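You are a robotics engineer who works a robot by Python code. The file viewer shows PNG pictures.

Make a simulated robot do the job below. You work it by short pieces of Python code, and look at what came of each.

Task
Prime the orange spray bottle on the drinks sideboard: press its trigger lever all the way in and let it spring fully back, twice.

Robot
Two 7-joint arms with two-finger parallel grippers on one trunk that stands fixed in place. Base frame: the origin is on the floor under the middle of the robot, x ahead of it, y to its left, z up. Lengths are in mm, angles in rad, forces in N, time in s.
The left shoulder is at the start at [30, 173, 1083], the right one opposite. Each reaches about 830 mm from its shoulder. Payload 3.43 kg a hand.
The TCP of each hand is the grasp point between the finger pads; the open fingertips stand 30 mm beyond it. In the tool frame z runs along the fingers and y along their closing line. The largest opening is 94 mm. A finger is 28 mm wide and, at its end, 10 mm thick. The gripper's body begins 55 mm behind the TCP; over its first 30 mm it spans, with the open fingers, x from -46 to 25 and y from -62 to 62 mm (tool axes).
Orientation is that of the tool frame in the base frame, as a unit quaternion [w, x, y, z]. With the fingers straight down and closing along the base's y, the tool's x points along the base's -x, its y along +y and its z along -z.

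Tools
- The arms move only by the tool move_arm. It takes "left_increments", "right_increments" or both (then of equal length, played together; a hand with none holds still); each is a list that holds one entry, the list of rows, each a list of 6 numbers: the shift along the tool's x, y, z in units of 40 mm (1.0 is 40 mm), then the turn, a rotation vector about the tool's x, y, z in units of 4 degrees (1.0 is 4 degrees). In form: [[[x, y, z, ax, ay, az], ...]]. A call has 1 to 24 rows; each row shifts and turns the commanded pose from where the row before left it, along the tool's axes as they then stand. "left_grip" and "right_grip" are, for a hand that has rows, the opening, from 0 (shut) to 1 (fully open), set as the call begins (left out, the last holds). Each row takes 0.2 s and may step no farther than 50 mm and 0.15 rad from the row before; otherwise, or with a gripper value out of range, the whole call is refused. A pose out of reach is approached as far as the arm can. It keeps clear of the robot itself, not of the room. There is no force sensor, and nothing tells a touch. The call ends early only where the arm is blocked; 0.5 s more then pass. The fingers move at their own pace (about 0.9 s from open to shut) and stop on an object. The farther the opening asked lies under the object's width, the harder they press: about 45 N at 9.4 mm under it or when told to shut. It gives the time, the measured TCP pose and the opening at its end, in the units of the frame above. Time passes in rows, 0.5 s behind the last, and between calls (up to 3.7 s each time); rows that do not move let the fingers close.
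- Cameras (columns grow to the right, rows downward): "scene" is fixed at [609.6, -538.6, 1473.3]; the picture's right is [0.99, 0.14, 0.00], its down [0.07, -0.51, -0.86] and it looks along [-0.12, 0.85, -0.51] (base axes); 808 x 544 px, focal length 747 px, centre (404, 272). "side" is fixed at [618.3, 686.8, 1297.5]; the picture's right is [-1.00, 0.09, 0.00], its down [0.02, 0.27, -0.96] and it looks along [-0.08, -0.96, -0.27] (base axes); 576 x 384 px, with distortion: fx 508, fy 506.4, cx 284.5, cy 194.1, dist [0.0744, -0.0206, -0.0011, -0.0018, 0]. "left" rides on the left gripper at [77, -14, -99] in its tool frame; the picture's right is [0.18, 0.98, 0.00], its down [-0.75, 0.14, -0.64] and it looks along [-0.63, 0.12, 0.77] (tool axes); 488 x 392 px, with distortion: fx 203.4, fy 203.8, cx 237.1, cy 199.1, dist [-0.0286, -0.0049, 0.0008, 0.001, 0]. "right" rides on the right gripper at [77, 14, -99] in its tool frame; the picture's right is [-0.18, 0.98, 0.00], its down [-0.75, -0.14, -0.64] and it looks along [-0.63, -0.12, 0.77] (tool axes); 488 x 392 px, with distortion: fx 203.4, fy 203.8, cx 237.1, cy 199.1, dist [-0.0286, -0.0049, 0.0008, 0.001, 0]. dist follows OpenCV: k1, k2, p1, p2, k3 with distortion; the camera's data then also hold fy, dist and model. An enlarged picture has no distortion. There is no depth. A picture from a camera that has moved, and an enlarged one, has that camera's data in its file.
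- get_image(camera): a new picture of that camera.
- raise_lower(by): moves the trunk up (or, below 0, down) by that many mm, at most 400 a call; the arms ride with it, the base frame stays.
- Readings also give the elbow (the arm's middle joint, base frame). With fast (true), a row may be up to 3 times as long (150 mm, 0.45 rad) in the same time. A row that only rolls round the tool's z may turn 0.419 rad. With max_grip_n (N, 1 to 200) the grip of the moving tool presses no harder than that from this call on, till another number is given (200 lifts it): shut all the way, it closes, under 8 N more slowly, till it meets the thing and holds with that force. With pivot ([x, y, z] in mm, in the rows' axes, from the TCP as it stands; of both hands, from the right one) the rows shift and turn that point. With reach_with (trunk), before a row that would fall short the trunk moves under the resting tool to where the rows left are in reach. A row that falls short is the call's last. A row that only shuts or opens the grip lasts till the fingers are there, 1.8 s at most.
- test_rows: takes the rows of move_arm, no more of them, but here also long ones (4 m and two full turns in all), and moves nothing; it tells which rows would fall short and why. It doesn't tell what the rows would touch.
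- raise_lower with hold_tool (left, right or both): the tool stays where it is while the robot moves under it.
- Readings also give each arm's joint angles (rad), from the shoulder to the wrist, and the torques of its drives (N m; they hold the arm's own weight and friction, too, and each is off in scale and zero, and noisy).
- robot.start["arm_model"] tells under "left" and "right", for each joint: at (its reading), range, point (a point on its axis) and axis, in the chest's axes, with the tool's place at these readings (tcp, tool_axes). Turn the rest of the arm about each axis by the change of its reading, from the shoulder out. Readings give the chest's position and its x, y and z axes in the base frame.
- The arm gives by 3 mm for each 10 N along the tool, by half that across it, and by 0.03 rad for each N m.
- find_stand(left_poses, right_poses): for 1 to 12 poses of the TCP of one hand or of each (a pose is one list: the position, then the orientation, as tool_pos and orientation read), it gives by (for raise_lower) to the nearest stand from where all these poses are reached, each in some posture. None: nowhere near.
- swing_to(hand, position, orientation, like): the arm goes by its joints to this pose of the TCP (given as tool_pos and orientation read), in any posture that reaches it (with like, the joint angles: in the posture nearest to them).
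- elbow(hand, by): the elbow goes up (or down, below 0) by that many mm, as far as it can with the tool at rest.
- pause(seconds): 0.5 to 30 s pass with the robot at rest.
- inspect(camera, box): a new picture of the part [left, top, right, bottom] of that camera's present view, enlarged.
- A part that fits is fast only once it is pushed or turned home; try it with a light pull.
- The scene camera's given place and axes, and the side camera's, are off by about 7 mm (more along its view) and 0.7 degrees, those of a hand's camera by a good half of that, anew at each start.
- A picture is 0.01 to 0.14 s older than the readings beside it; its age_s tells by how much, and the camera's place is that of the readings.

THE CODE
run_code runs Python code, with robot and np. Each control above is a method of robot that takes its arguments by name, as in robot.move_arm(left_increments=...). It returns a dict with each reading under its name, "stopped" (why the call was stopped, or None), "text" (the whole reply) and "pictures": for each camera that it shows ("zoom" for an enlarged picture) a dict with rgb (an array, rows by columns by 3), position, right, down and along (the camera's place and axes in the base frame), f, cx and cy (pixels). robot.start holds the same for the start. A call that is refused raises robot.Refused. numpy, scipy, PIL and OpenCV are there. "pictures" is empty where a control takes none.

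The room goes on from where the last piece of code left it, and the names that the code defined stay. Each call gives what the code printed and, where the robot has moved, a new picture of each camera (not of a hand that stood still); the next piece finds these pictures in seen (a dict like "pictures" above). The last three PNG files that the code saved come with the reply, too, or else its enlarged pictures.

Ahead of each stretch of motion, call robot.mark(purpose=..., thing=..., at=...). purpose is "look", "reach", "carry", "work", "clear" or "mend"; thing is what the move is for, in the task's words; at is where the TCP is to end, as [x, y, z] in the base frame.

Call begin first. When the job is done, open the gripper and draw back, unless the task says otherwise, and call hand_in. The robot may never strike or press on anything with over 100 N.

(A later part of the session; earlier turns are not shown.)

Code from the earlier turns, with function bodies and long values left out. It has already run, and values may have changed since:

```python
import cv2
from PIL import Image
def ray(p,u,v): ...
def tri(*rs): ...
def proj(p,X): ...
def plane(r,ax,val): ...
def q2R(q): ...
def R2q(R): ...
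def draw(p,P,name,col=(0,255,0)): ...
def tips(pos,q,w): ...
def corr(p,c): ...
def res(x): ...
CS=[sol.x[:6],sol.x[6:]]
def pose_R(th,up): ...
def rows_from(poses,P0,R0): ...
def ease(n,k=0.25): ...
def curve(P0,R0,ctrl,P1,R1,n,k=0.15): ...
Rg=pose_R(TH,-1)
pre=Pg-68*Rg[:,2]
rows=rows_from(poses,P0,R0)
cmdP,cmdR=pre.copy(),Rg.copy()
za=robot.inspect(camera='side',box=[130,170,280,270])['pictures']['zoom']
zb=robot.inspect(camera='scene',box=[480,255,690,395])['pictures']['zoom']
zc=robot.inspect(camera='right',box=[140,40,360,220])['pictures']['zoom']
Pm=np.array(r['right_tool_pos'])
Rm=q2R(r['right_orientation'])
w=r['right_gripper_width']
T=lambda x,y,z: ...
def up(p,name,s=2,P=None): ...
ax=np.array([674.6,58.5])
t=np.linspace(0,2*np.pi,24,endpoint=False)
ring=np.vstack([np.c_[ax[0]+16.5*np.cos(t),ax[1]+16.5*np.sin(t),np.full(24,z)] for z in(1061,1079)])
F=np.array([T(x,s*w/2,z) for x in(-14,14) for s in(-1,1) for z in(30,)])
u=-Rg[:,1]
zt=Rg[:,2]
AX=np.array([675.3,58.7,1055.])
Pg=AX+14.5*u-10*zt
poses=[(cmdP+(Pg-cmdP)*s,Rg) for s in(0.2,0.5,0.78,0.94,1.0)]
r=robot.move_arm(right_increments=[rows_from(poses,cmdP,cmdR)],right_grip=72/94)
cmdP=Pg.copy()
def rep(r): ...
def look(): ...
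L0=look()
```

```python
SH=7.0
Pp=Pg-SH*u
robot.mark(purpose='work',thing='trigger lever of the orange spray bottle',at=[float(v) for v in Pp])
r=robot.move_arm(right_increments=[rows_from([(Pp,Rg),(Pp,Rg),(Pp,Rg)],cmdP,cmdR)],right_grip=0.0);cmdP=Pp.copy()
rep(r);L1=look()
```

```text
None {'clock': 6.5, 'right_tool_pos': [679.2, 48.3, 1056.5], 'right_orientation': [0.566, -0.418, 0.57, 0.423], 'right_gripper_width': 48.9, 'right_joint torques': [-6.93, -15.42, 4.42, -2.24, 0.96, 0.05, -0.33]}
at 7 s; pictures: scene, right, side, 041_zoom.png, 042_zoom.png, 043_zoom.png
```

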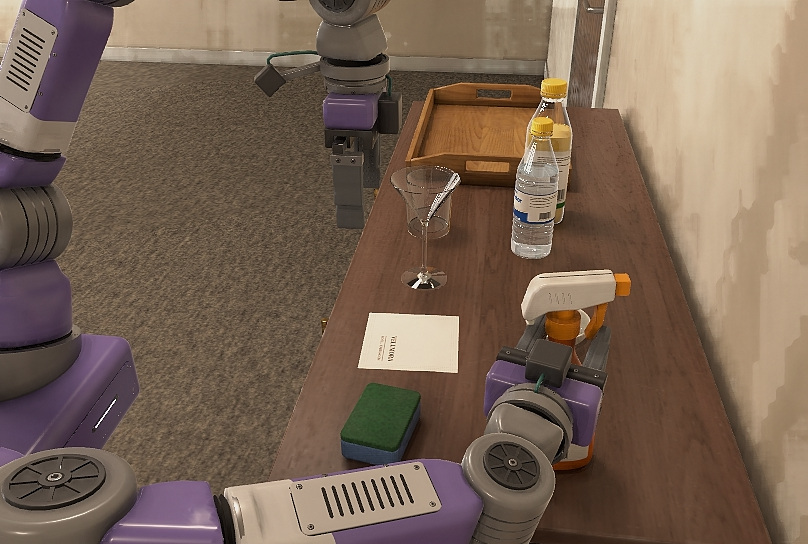

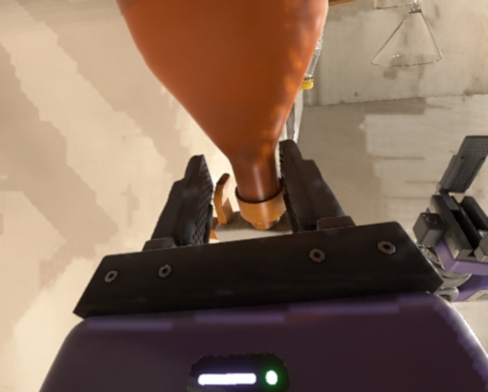

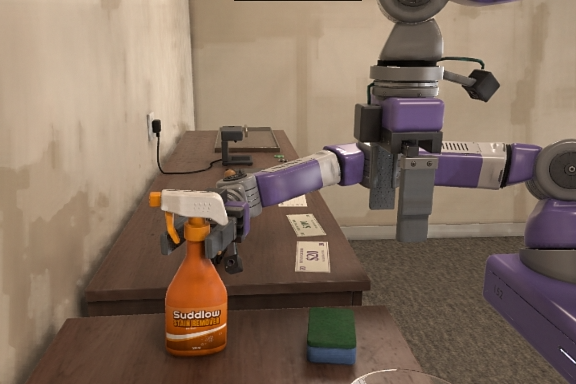

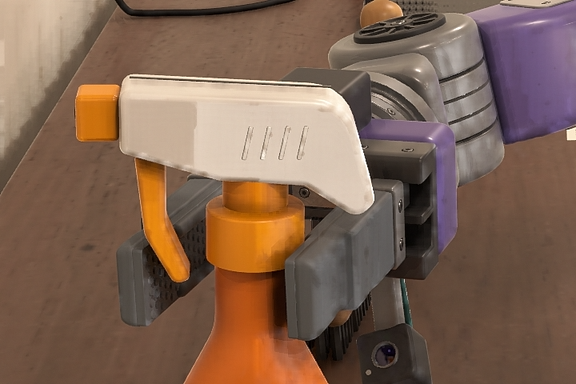

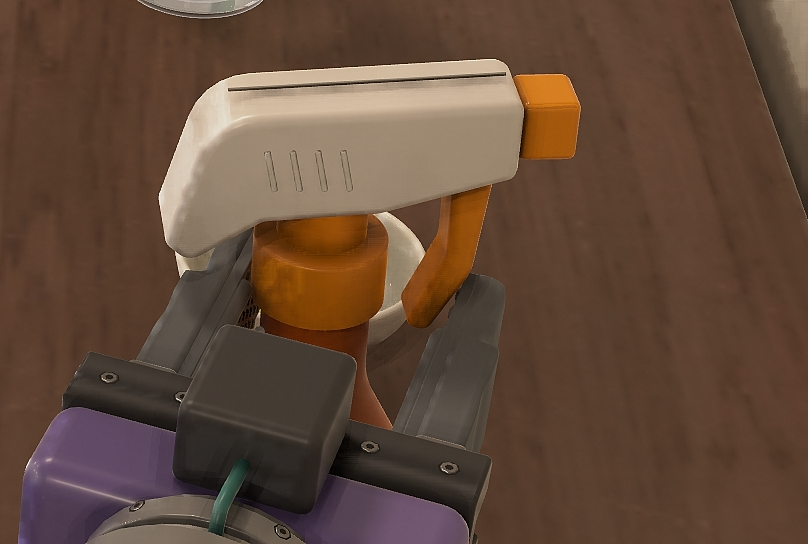

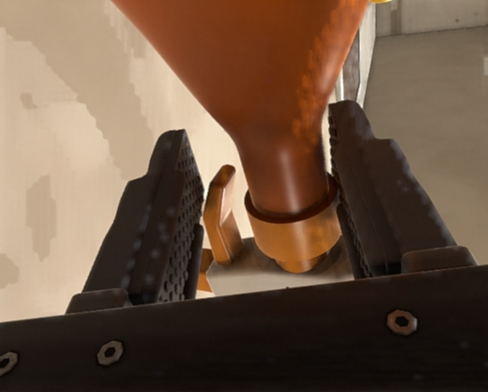

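```python
def zz():
    return (robot.inspect(camera='side',box=[143,182,239,252])['pictures']['zoom'],robot.inspect(camera='scene',box=[510,258,645,349])['pictures']['zoom'],robot.inspect(camera='side',box=[130,270,270,370])['pictures']['zoom'])
Z1=zz()
def head(L,a):
    f,_=tri(ray(corr(L[0],CS[1]),*a[0]),ray(corr(L[1],CS[0]),*a[1]));b,_=tri(ray(corr(L[0],CS[1]),*a[2]),ray(corr(L[1],CS[0]),*a[3]));t,_=tri(ray(corr(L[0],CS[1]),*a[4]),ray(corr(L[1],CS[0]),*a[5]))
    d=f-b;d/=np.linalg.norm(d);dn=np.cross(d,np.cross([0,0,-1],d));dn/=np.linalg.norm(dn)
    print('front',f.round(1),'back',b.round(1),'yaw',np.degrees(np.arctan2(d[1],d[0])).round(1),'pitch',np.degrees(np.arcsin(d[2])).round(1),'tip',t.round(1),'tip in head',((t-f)@d).round(1),((t-f)@dn).round(1))
head(L0,[(121,80),(522,96),(322,87),(241,90),(132,283),(486,345)])
head(L1,[(131,75),(506,74),(331,87),(229,89),(180,279),(417,322)])
```

```text
front [ 715.8   59.5 1123.9] back [ 649.9   59.9 1120.5] yaw -0.3 pitch 3.0 tip [ 716.7   58.4 1051.7] tip in head -2.9 72.2
front [ 712.    64.2 1126.9] back [ 647.    60.  1120.5] yaw 3.7 pitch 5.7 tip [ 699.8   62.6 1054.3] tip in head -19.3 71.1
at 7 s; pictures: 045_zoom.png, 046_zoom.png, 047_zoom.png
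```

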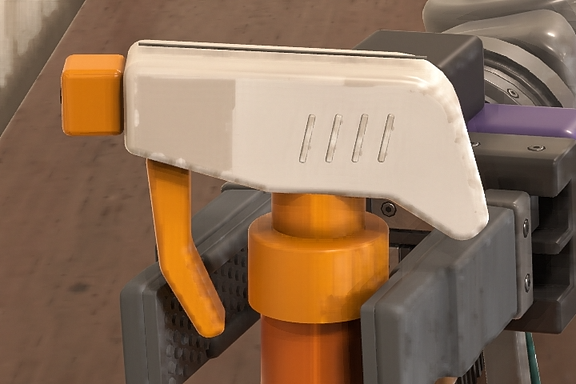

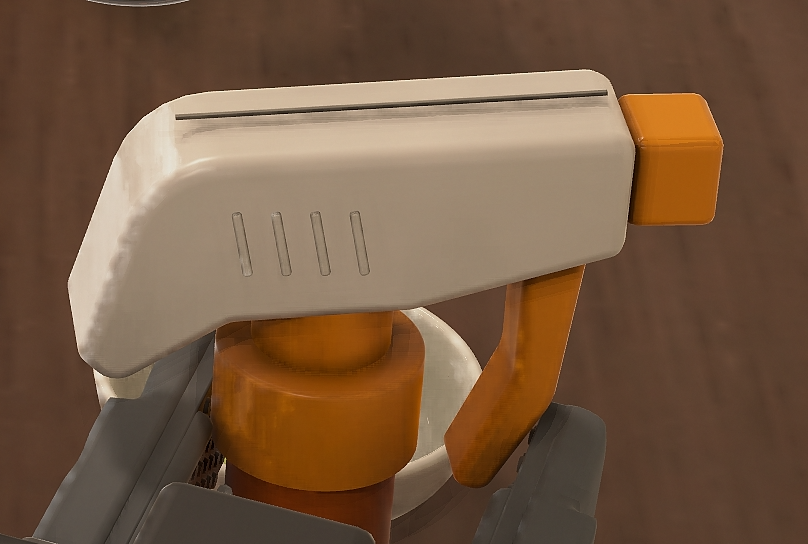

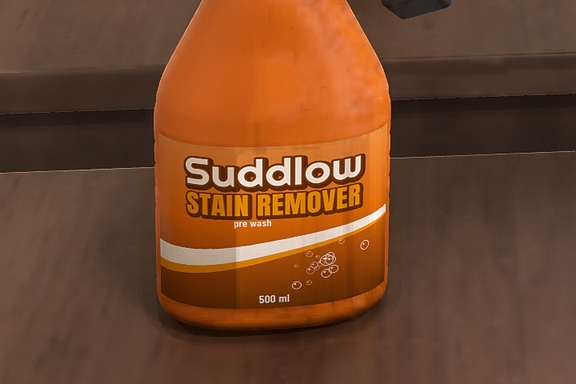

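```python
robot.mark(purpose='work',thing='trigger lever of the orange spray bottle',at=[float(v) for v in Pp])
r=robot.move_arm(right_increments=[[[0,0,0,0,0,0]]],max_grip_n=22)
rep(r);Z2=zz()
```

```text
None {'clock': 7.1, 'right_tool_pos': [678.9, 48.4, 1056.5], 'right_orientation': [0.567, -0.418, 0.57, 0.423], 'right_gripper_width': 48.8, 'right_joint torques': [-7.0, -14.97, 4.62, -2.59, 0.93, 0.09, -0.38]}
at 7 s; pictures: scene, right, side, 049_zoom.png, 050_zoom.png, 051_zoom.png
```

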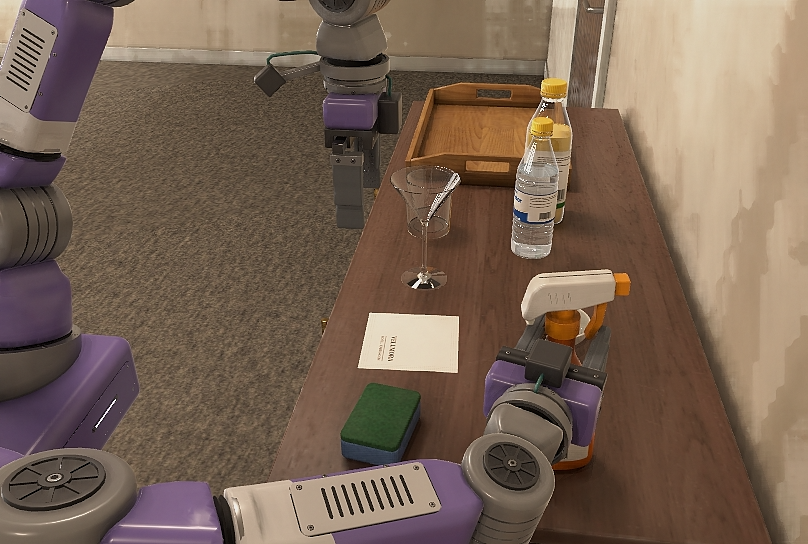

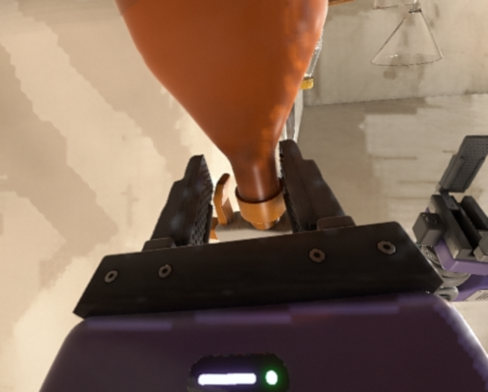

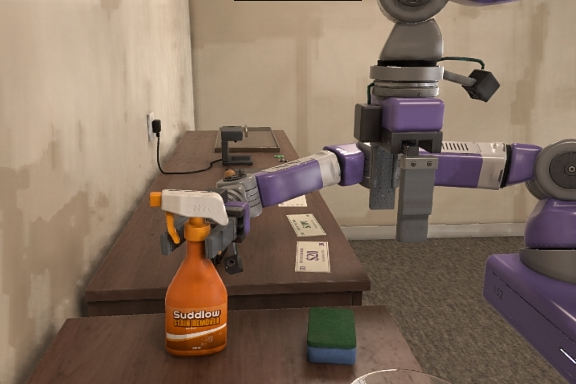

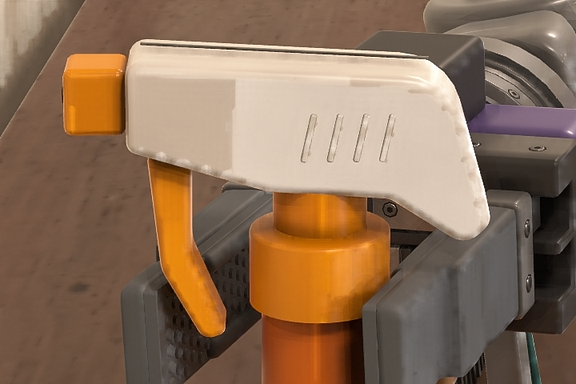

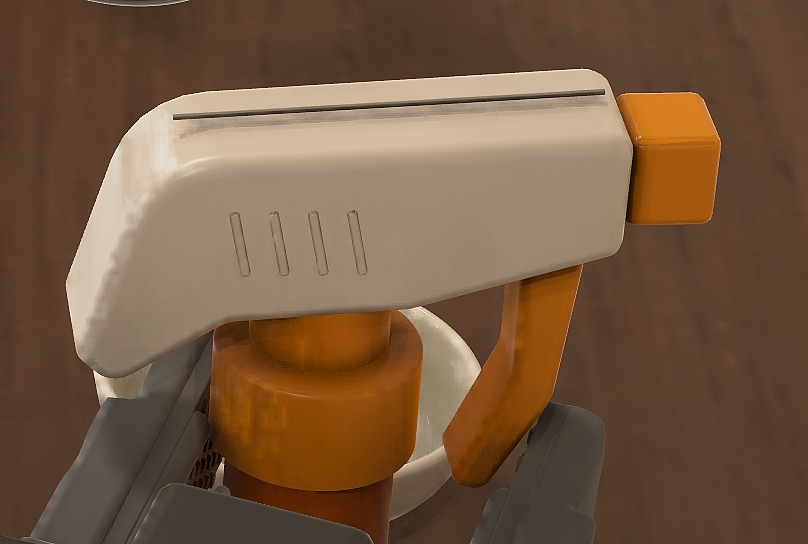

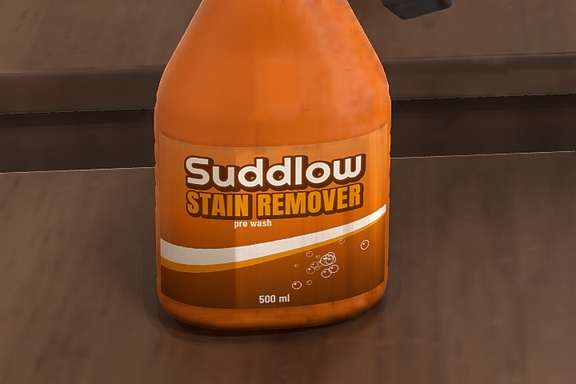

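```python
Pr=Pg+5.0*u
robot.mark(purpose='work',thing='trigger lever of the orange spray bottle',at=[float(v) for v in Pr])
r=robot.move_arm(right_increments=[rows_from([(Pp+7*u,Rg),(Pr,Rg),(Pr,Rg),(Pr,Rg)],cmdP,cmdR)],right_grip=76/94);cmdP=Pr.copy()
rep(r);L2=look()
```

```text
None {'clock': 8.0, 'right_tool_pos': [690.0, 43.3, 1056.4], 'right_orientation': [0.57, -0.419, 0.567, 0.422], 'right_gripper_width': 76.2, 'right_joint torques': [-7.0, -15.44, 4.15, -1.87, 1.2, 0.1, -0.08]}
at 8 s; pictures: scene, right, side, 054_zoom.png, 055_zoom.png, 056_zoom.png
```

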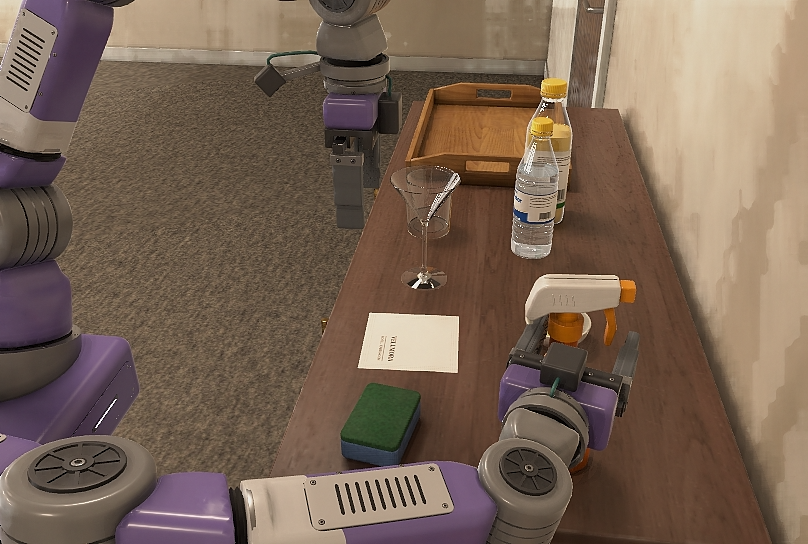

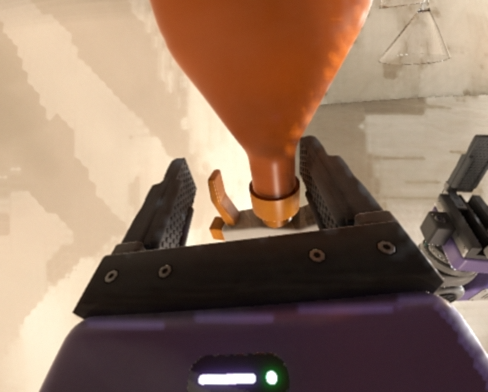

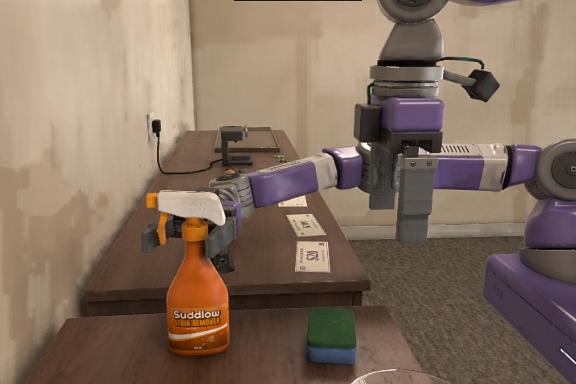

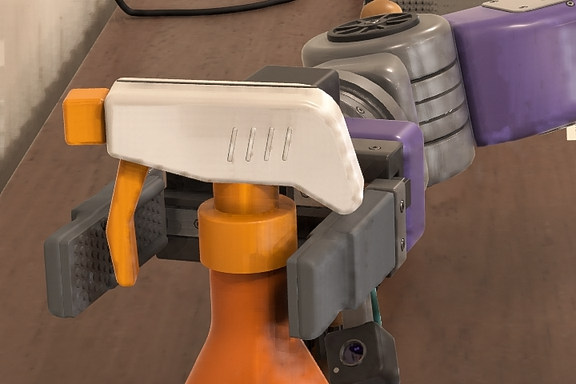

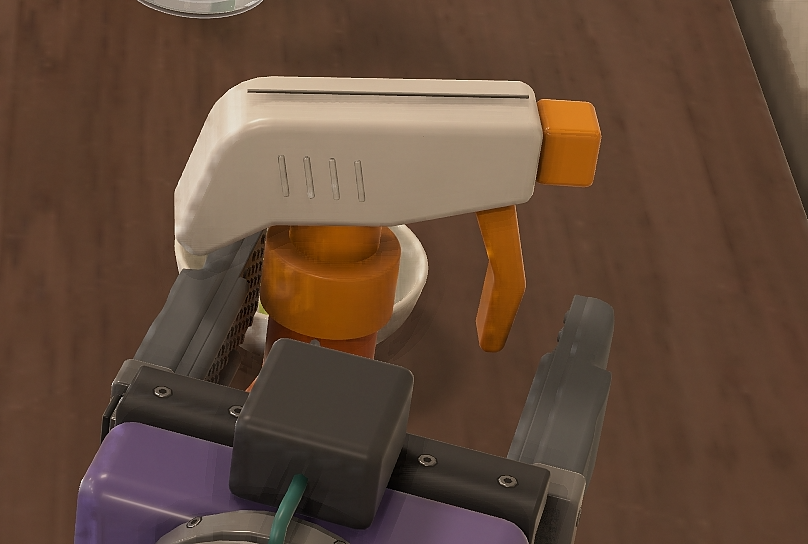

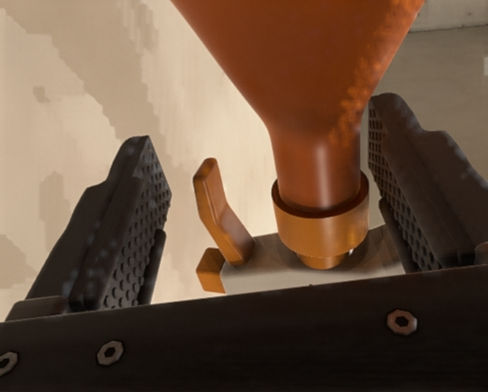

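```python
head(L2,[(117,80),(529,97),(318,87),(248,91),(127,283),(492,346)])
Pp2=Pg-4.5*u
robot.mark(purpose='work',thing='trigger lever of the orange spray bottle',at=[float(v) for v in Pp2])
r=robot.move_arm(right_increments=[rows_from([(Pr-6.5*u,Rg),(Pp2,Rg),(Pp2,Rg),(Pp2,Rg)],cmdP,cmdR)],right_grip=0.0,max_grip_n=32);cmdP=Pp2.copy()
rep(r);L3=look()
```

```text
front [ 717.3   59.2 1123.9] back [ 651.4   59.6 1120.4] yaw -0.3 pitch 3.0 tip [ 718.3   58.3 1051.6] tip in head -2.8 72.2
None {'clock': 9.9, 'right_tool_pos': [682.7, 47.2, 1055.5], 'right_orientation': [0.568, -0.418, 0.57, 0.422], 'right_gripper_width': 49.8, 'right_joint torques': [-7.21, -15.6, 4.65, -2.8, 1.0, 0.06, -0.44]}
at 10 s; pictures: scene, right, side, 059_zoom.png, 060_zoom.png, 061_zoom.png
```

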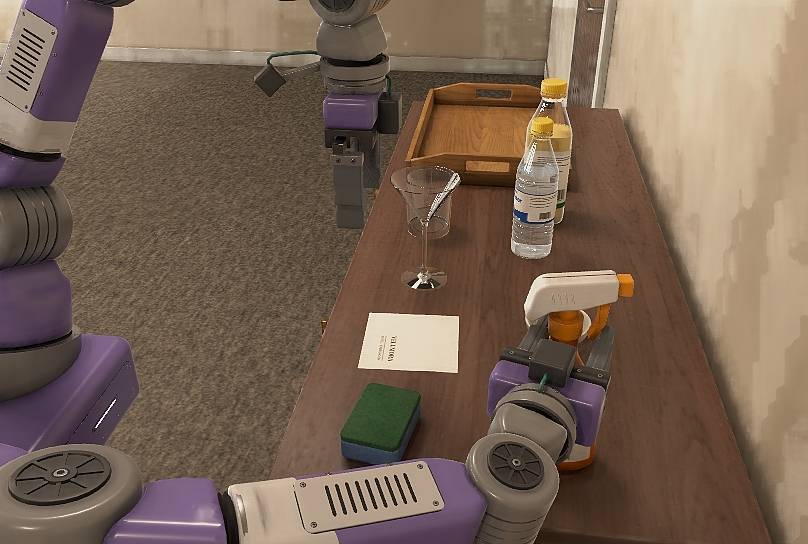

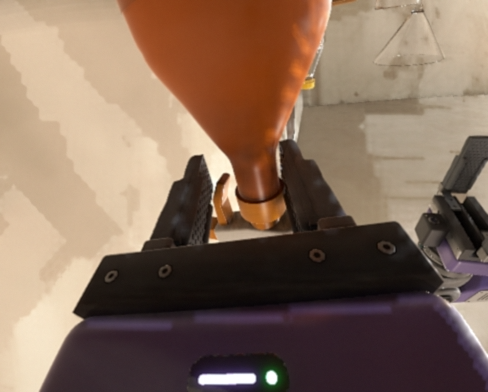

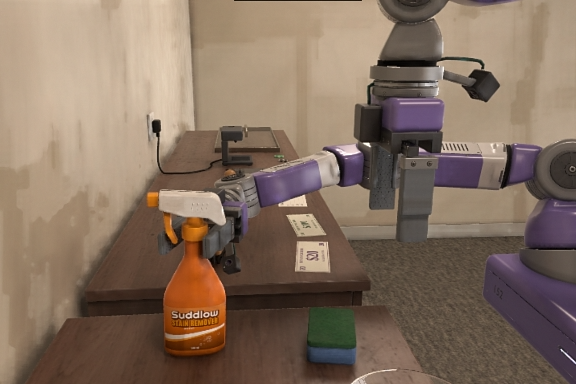

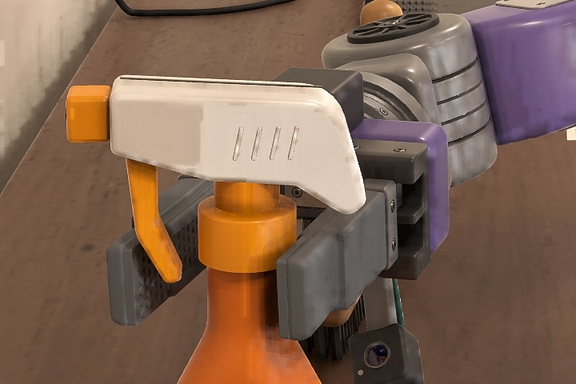

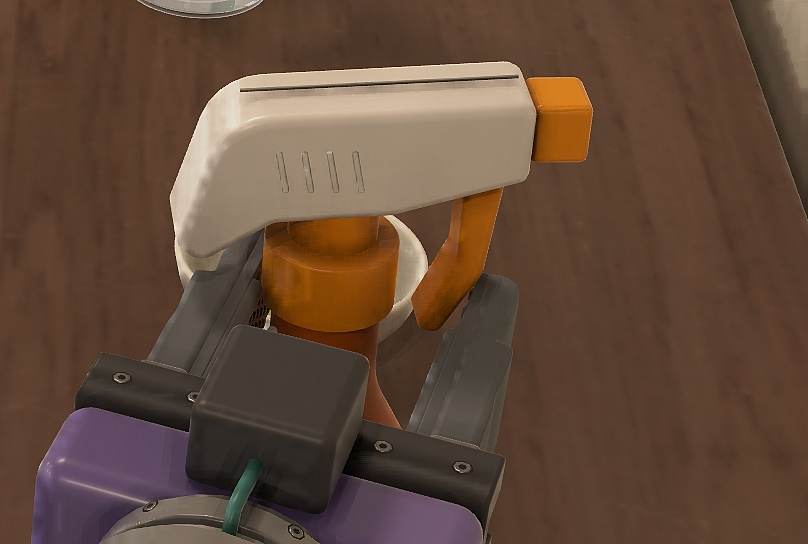

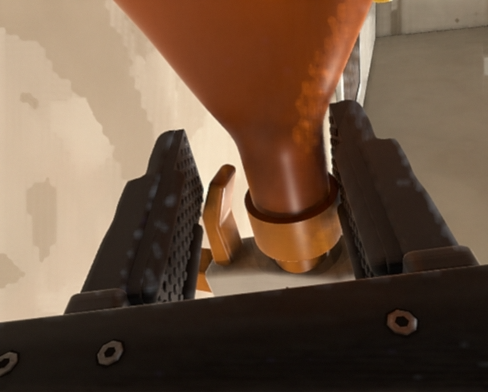

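```python
head(L3,[(120,77),(518,76),(321,87),(241,90),(172,280),(428,325)])
Z3=zz()
def mask(im):
    h=cv2.cvtColor(im,cv2.COLOR_RGB2HSV);return ((h[...,1]>170)&(h[...,2]>80)).astype(np.uint8)
# align the head of press 2 onto press 1 in the scene enlargement, then compare the trigger
g=lambda z:cv2.cvtColor(z['rgb'],cv2.COLOR_RGB2GRAY).astype(np.float32)
m=np.zeros((544,808),np.uint8);m[55:255,150:760]=1
W=np.array([[1,0,18],[0,1,3]],np.float32)
cc,W=cv2.findTransformECC(g(Z1[1]),g(Z3[1]),W,cv2.MOTION_EUCLIDEAN,(3,200,1e-6),m,5)
al=cv2.warpAffine(Z3[1]['rgb'],W,(808,544),flags=cv2.INTER_LINEAR|cv2.WARP_INVERSE_MAP)
m1,m3=mask(Z1[1]['rgb']),mask(al)
for y in(300,350,400,430,460):
    print(y,[ (np.nonzero(mm[y,436:620])[0][[0,-1]]+436).tolist() for mm in(m1,m3)])
print(cc,W)
Image.fromarray(np.dstack([m1*255,m3*255,m3*255])).save('cmp.png')
```

```text
front [ 715.2   64.7 1126.4] back [ 650.1   59.9 1120.5] yaw 4.2 pitch 5.2 tip [ 702.6   62.3 1053.8] tip in head -19.2 71.1
300 [[507, 577], [507, 575]]
350 [[494, 563], [496, 563]]
400 [[465, 550], [465, 550]]
430 [[447, 526], [453, 524]]
460 [[450, 498], [450, 498]]
0.9978610304917399 [[ 9.9997300e-01 -7.3461072e-03  2.0091139e+01]
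 [ 7.3461072e-03  9.9997300e-01 -3.4040689e-01]]
at 10 s; pictures: cmp.png
```

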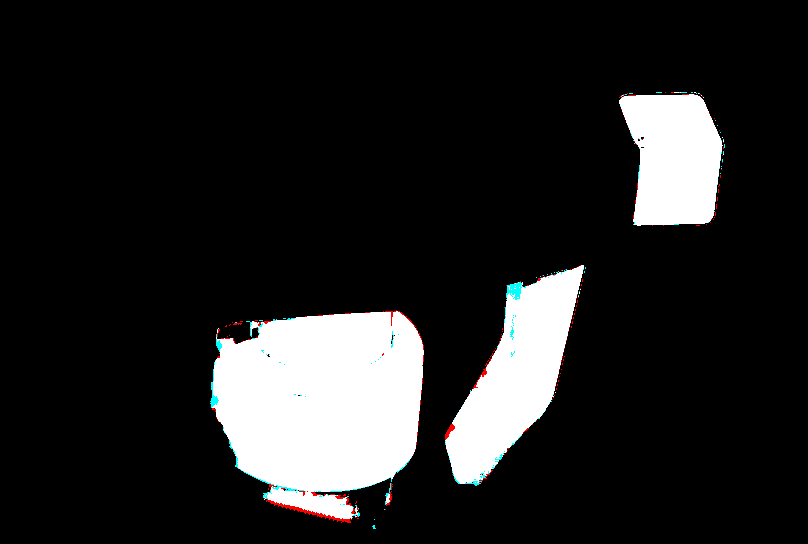

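```python
Pr2=Pg+4.5*u
robot.mark(purpose='work',thing='trigger lever of the orange spray bottle',at=[float(v) for v in Pr2])
r=robot.move_arm(right_increments=[rows_from([(Pp2+6*u,Rg),(Pr2,Rg),(Pr2,Rg)],cmdP,cmdR)],right_grip=82/94);cmdP=Pr2.copy()
rep(r);L4=look()
```

```text
None {'clock': 10.7, 'right_tool_pos': [692.0, 46.1, 1054.8], 'right_orientation': [0.57, -0.42, 0.566, 0.423], 'right_gripper_width': 81.9, 'right_joint torques': [-6.9, -15.14, 4.2, -1.85, 1.16, 0.1, -0.06]}
at 11 s; pictures: scene, right, side, 067_zoom.png, 068_zoom.png, 069_zoom.png
```

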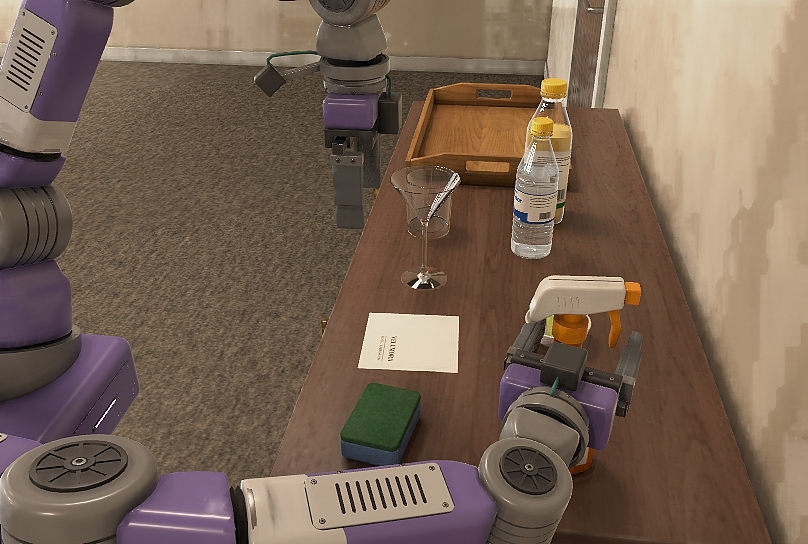

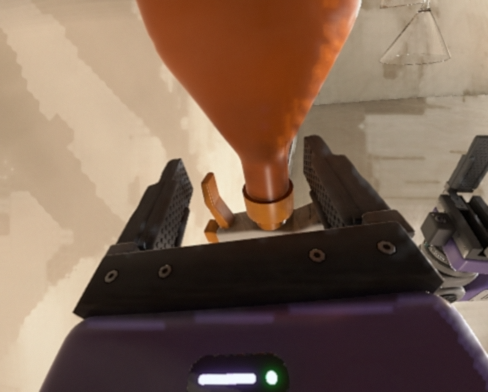

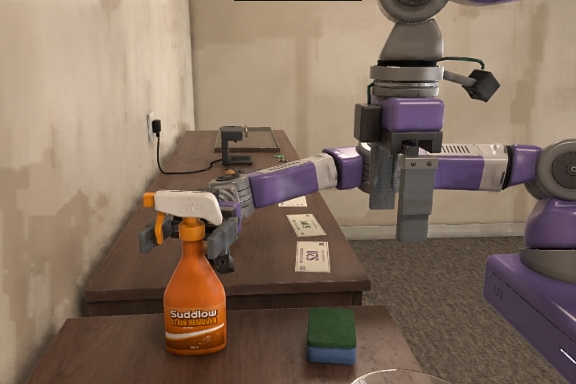

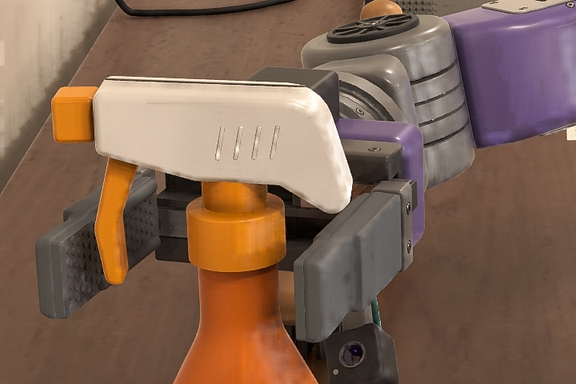

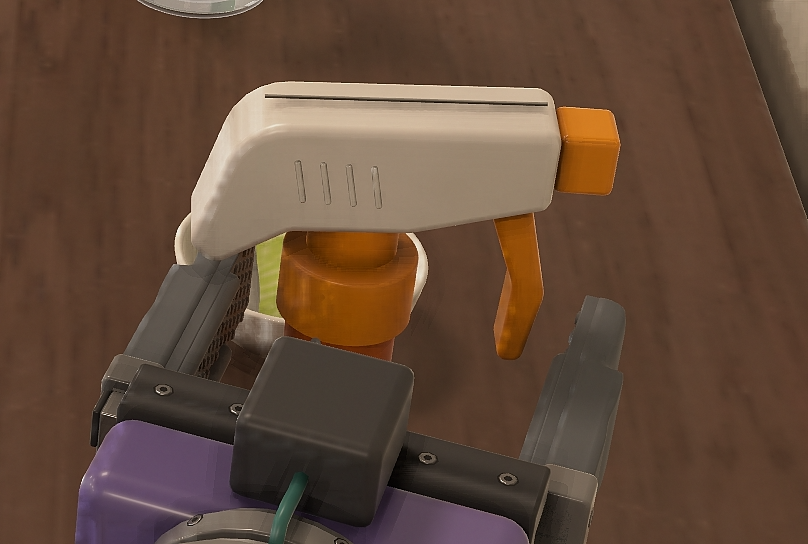

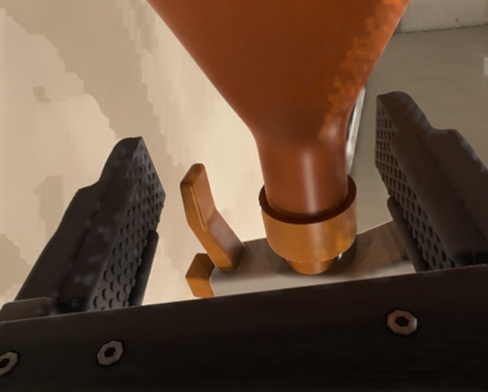

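```python
Pe=cmdP-130*zt
robot.mark(purpose='clear',thing='orange spray bottle',at=[float(v) for v in Pe])
poses=[(cmdP+(Pe-cmdP)*s,Rg) for s in(0.1,0.3,0.55,0.78,0.93,1.0)]
r=robot.move_arm(right_increments=[rows_from(poses,cmdP,cmdR)],right_grip=1.0,max_grip_n=200);cmdP=Pe.copy()
rep(r);L5=look()
head(L4,[(105,78),(547,103),(306,85),(265,96),(115,281),(509,353)])
```

```text
None {'clock': 12.2, 'right_tool_pos': [653.7, -78.3, 1056.1], 'right_orientation': [0.57, -0.419, 0.567, 0.421], 'right_gripper_width': 93.8, 'right_joint torques': [-6.98, -14.12, 4.92, -2.44, 1.14, 0.27, -0.02]}
front [ 721.4   56.9 1124. ] back [ 655.4   57.5 1120.6] yaw -0.5 pitch 2.9 tip [ 722.4   56.1 1051.5] tip in head -2.6 72.4
at 12 s; pictures: scene, right, side, 072_zoom.png, 073_zoom.png, 074_zoom.png
```

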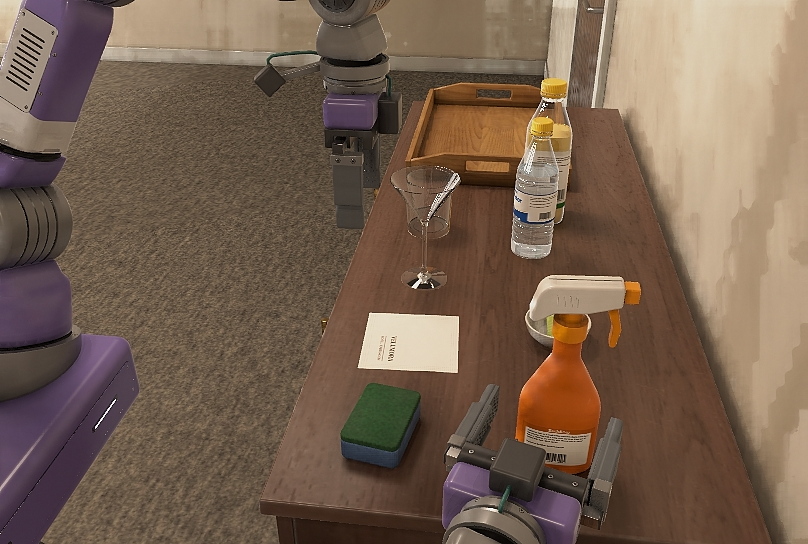

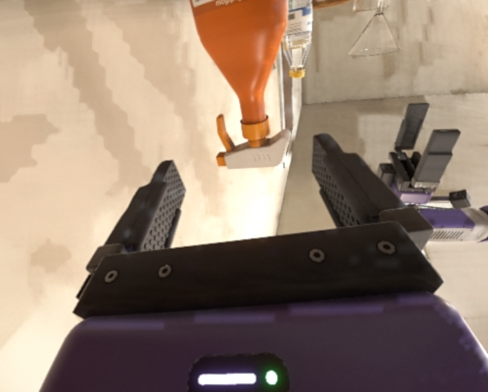

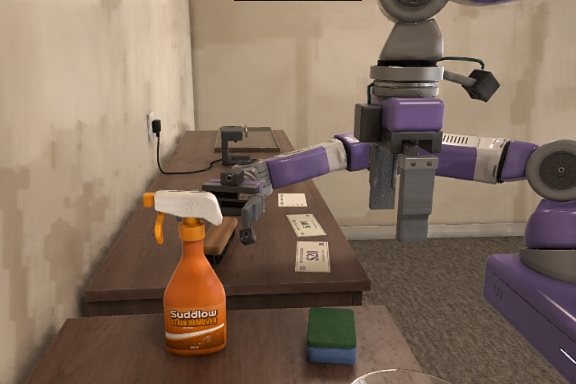

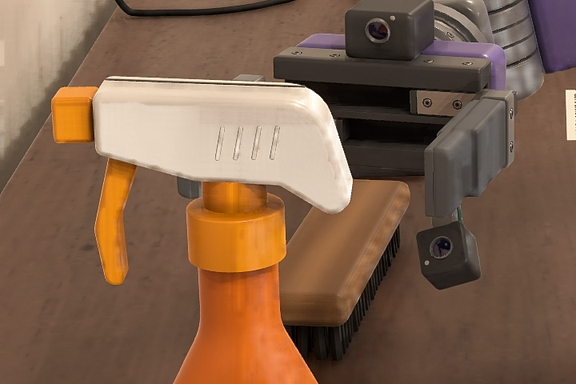

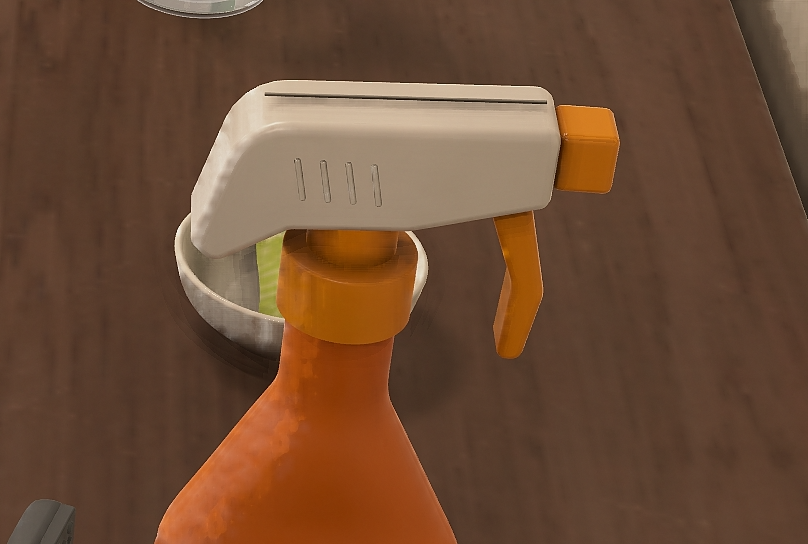

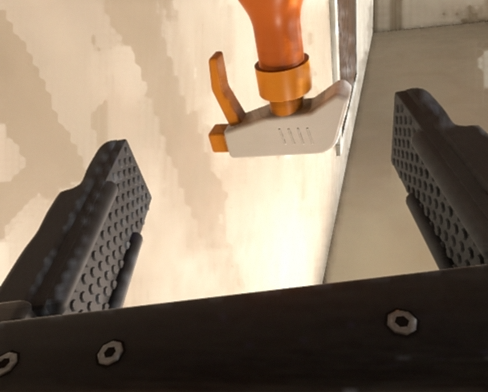

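Request:
hand_in()

```text
Handed in.
```

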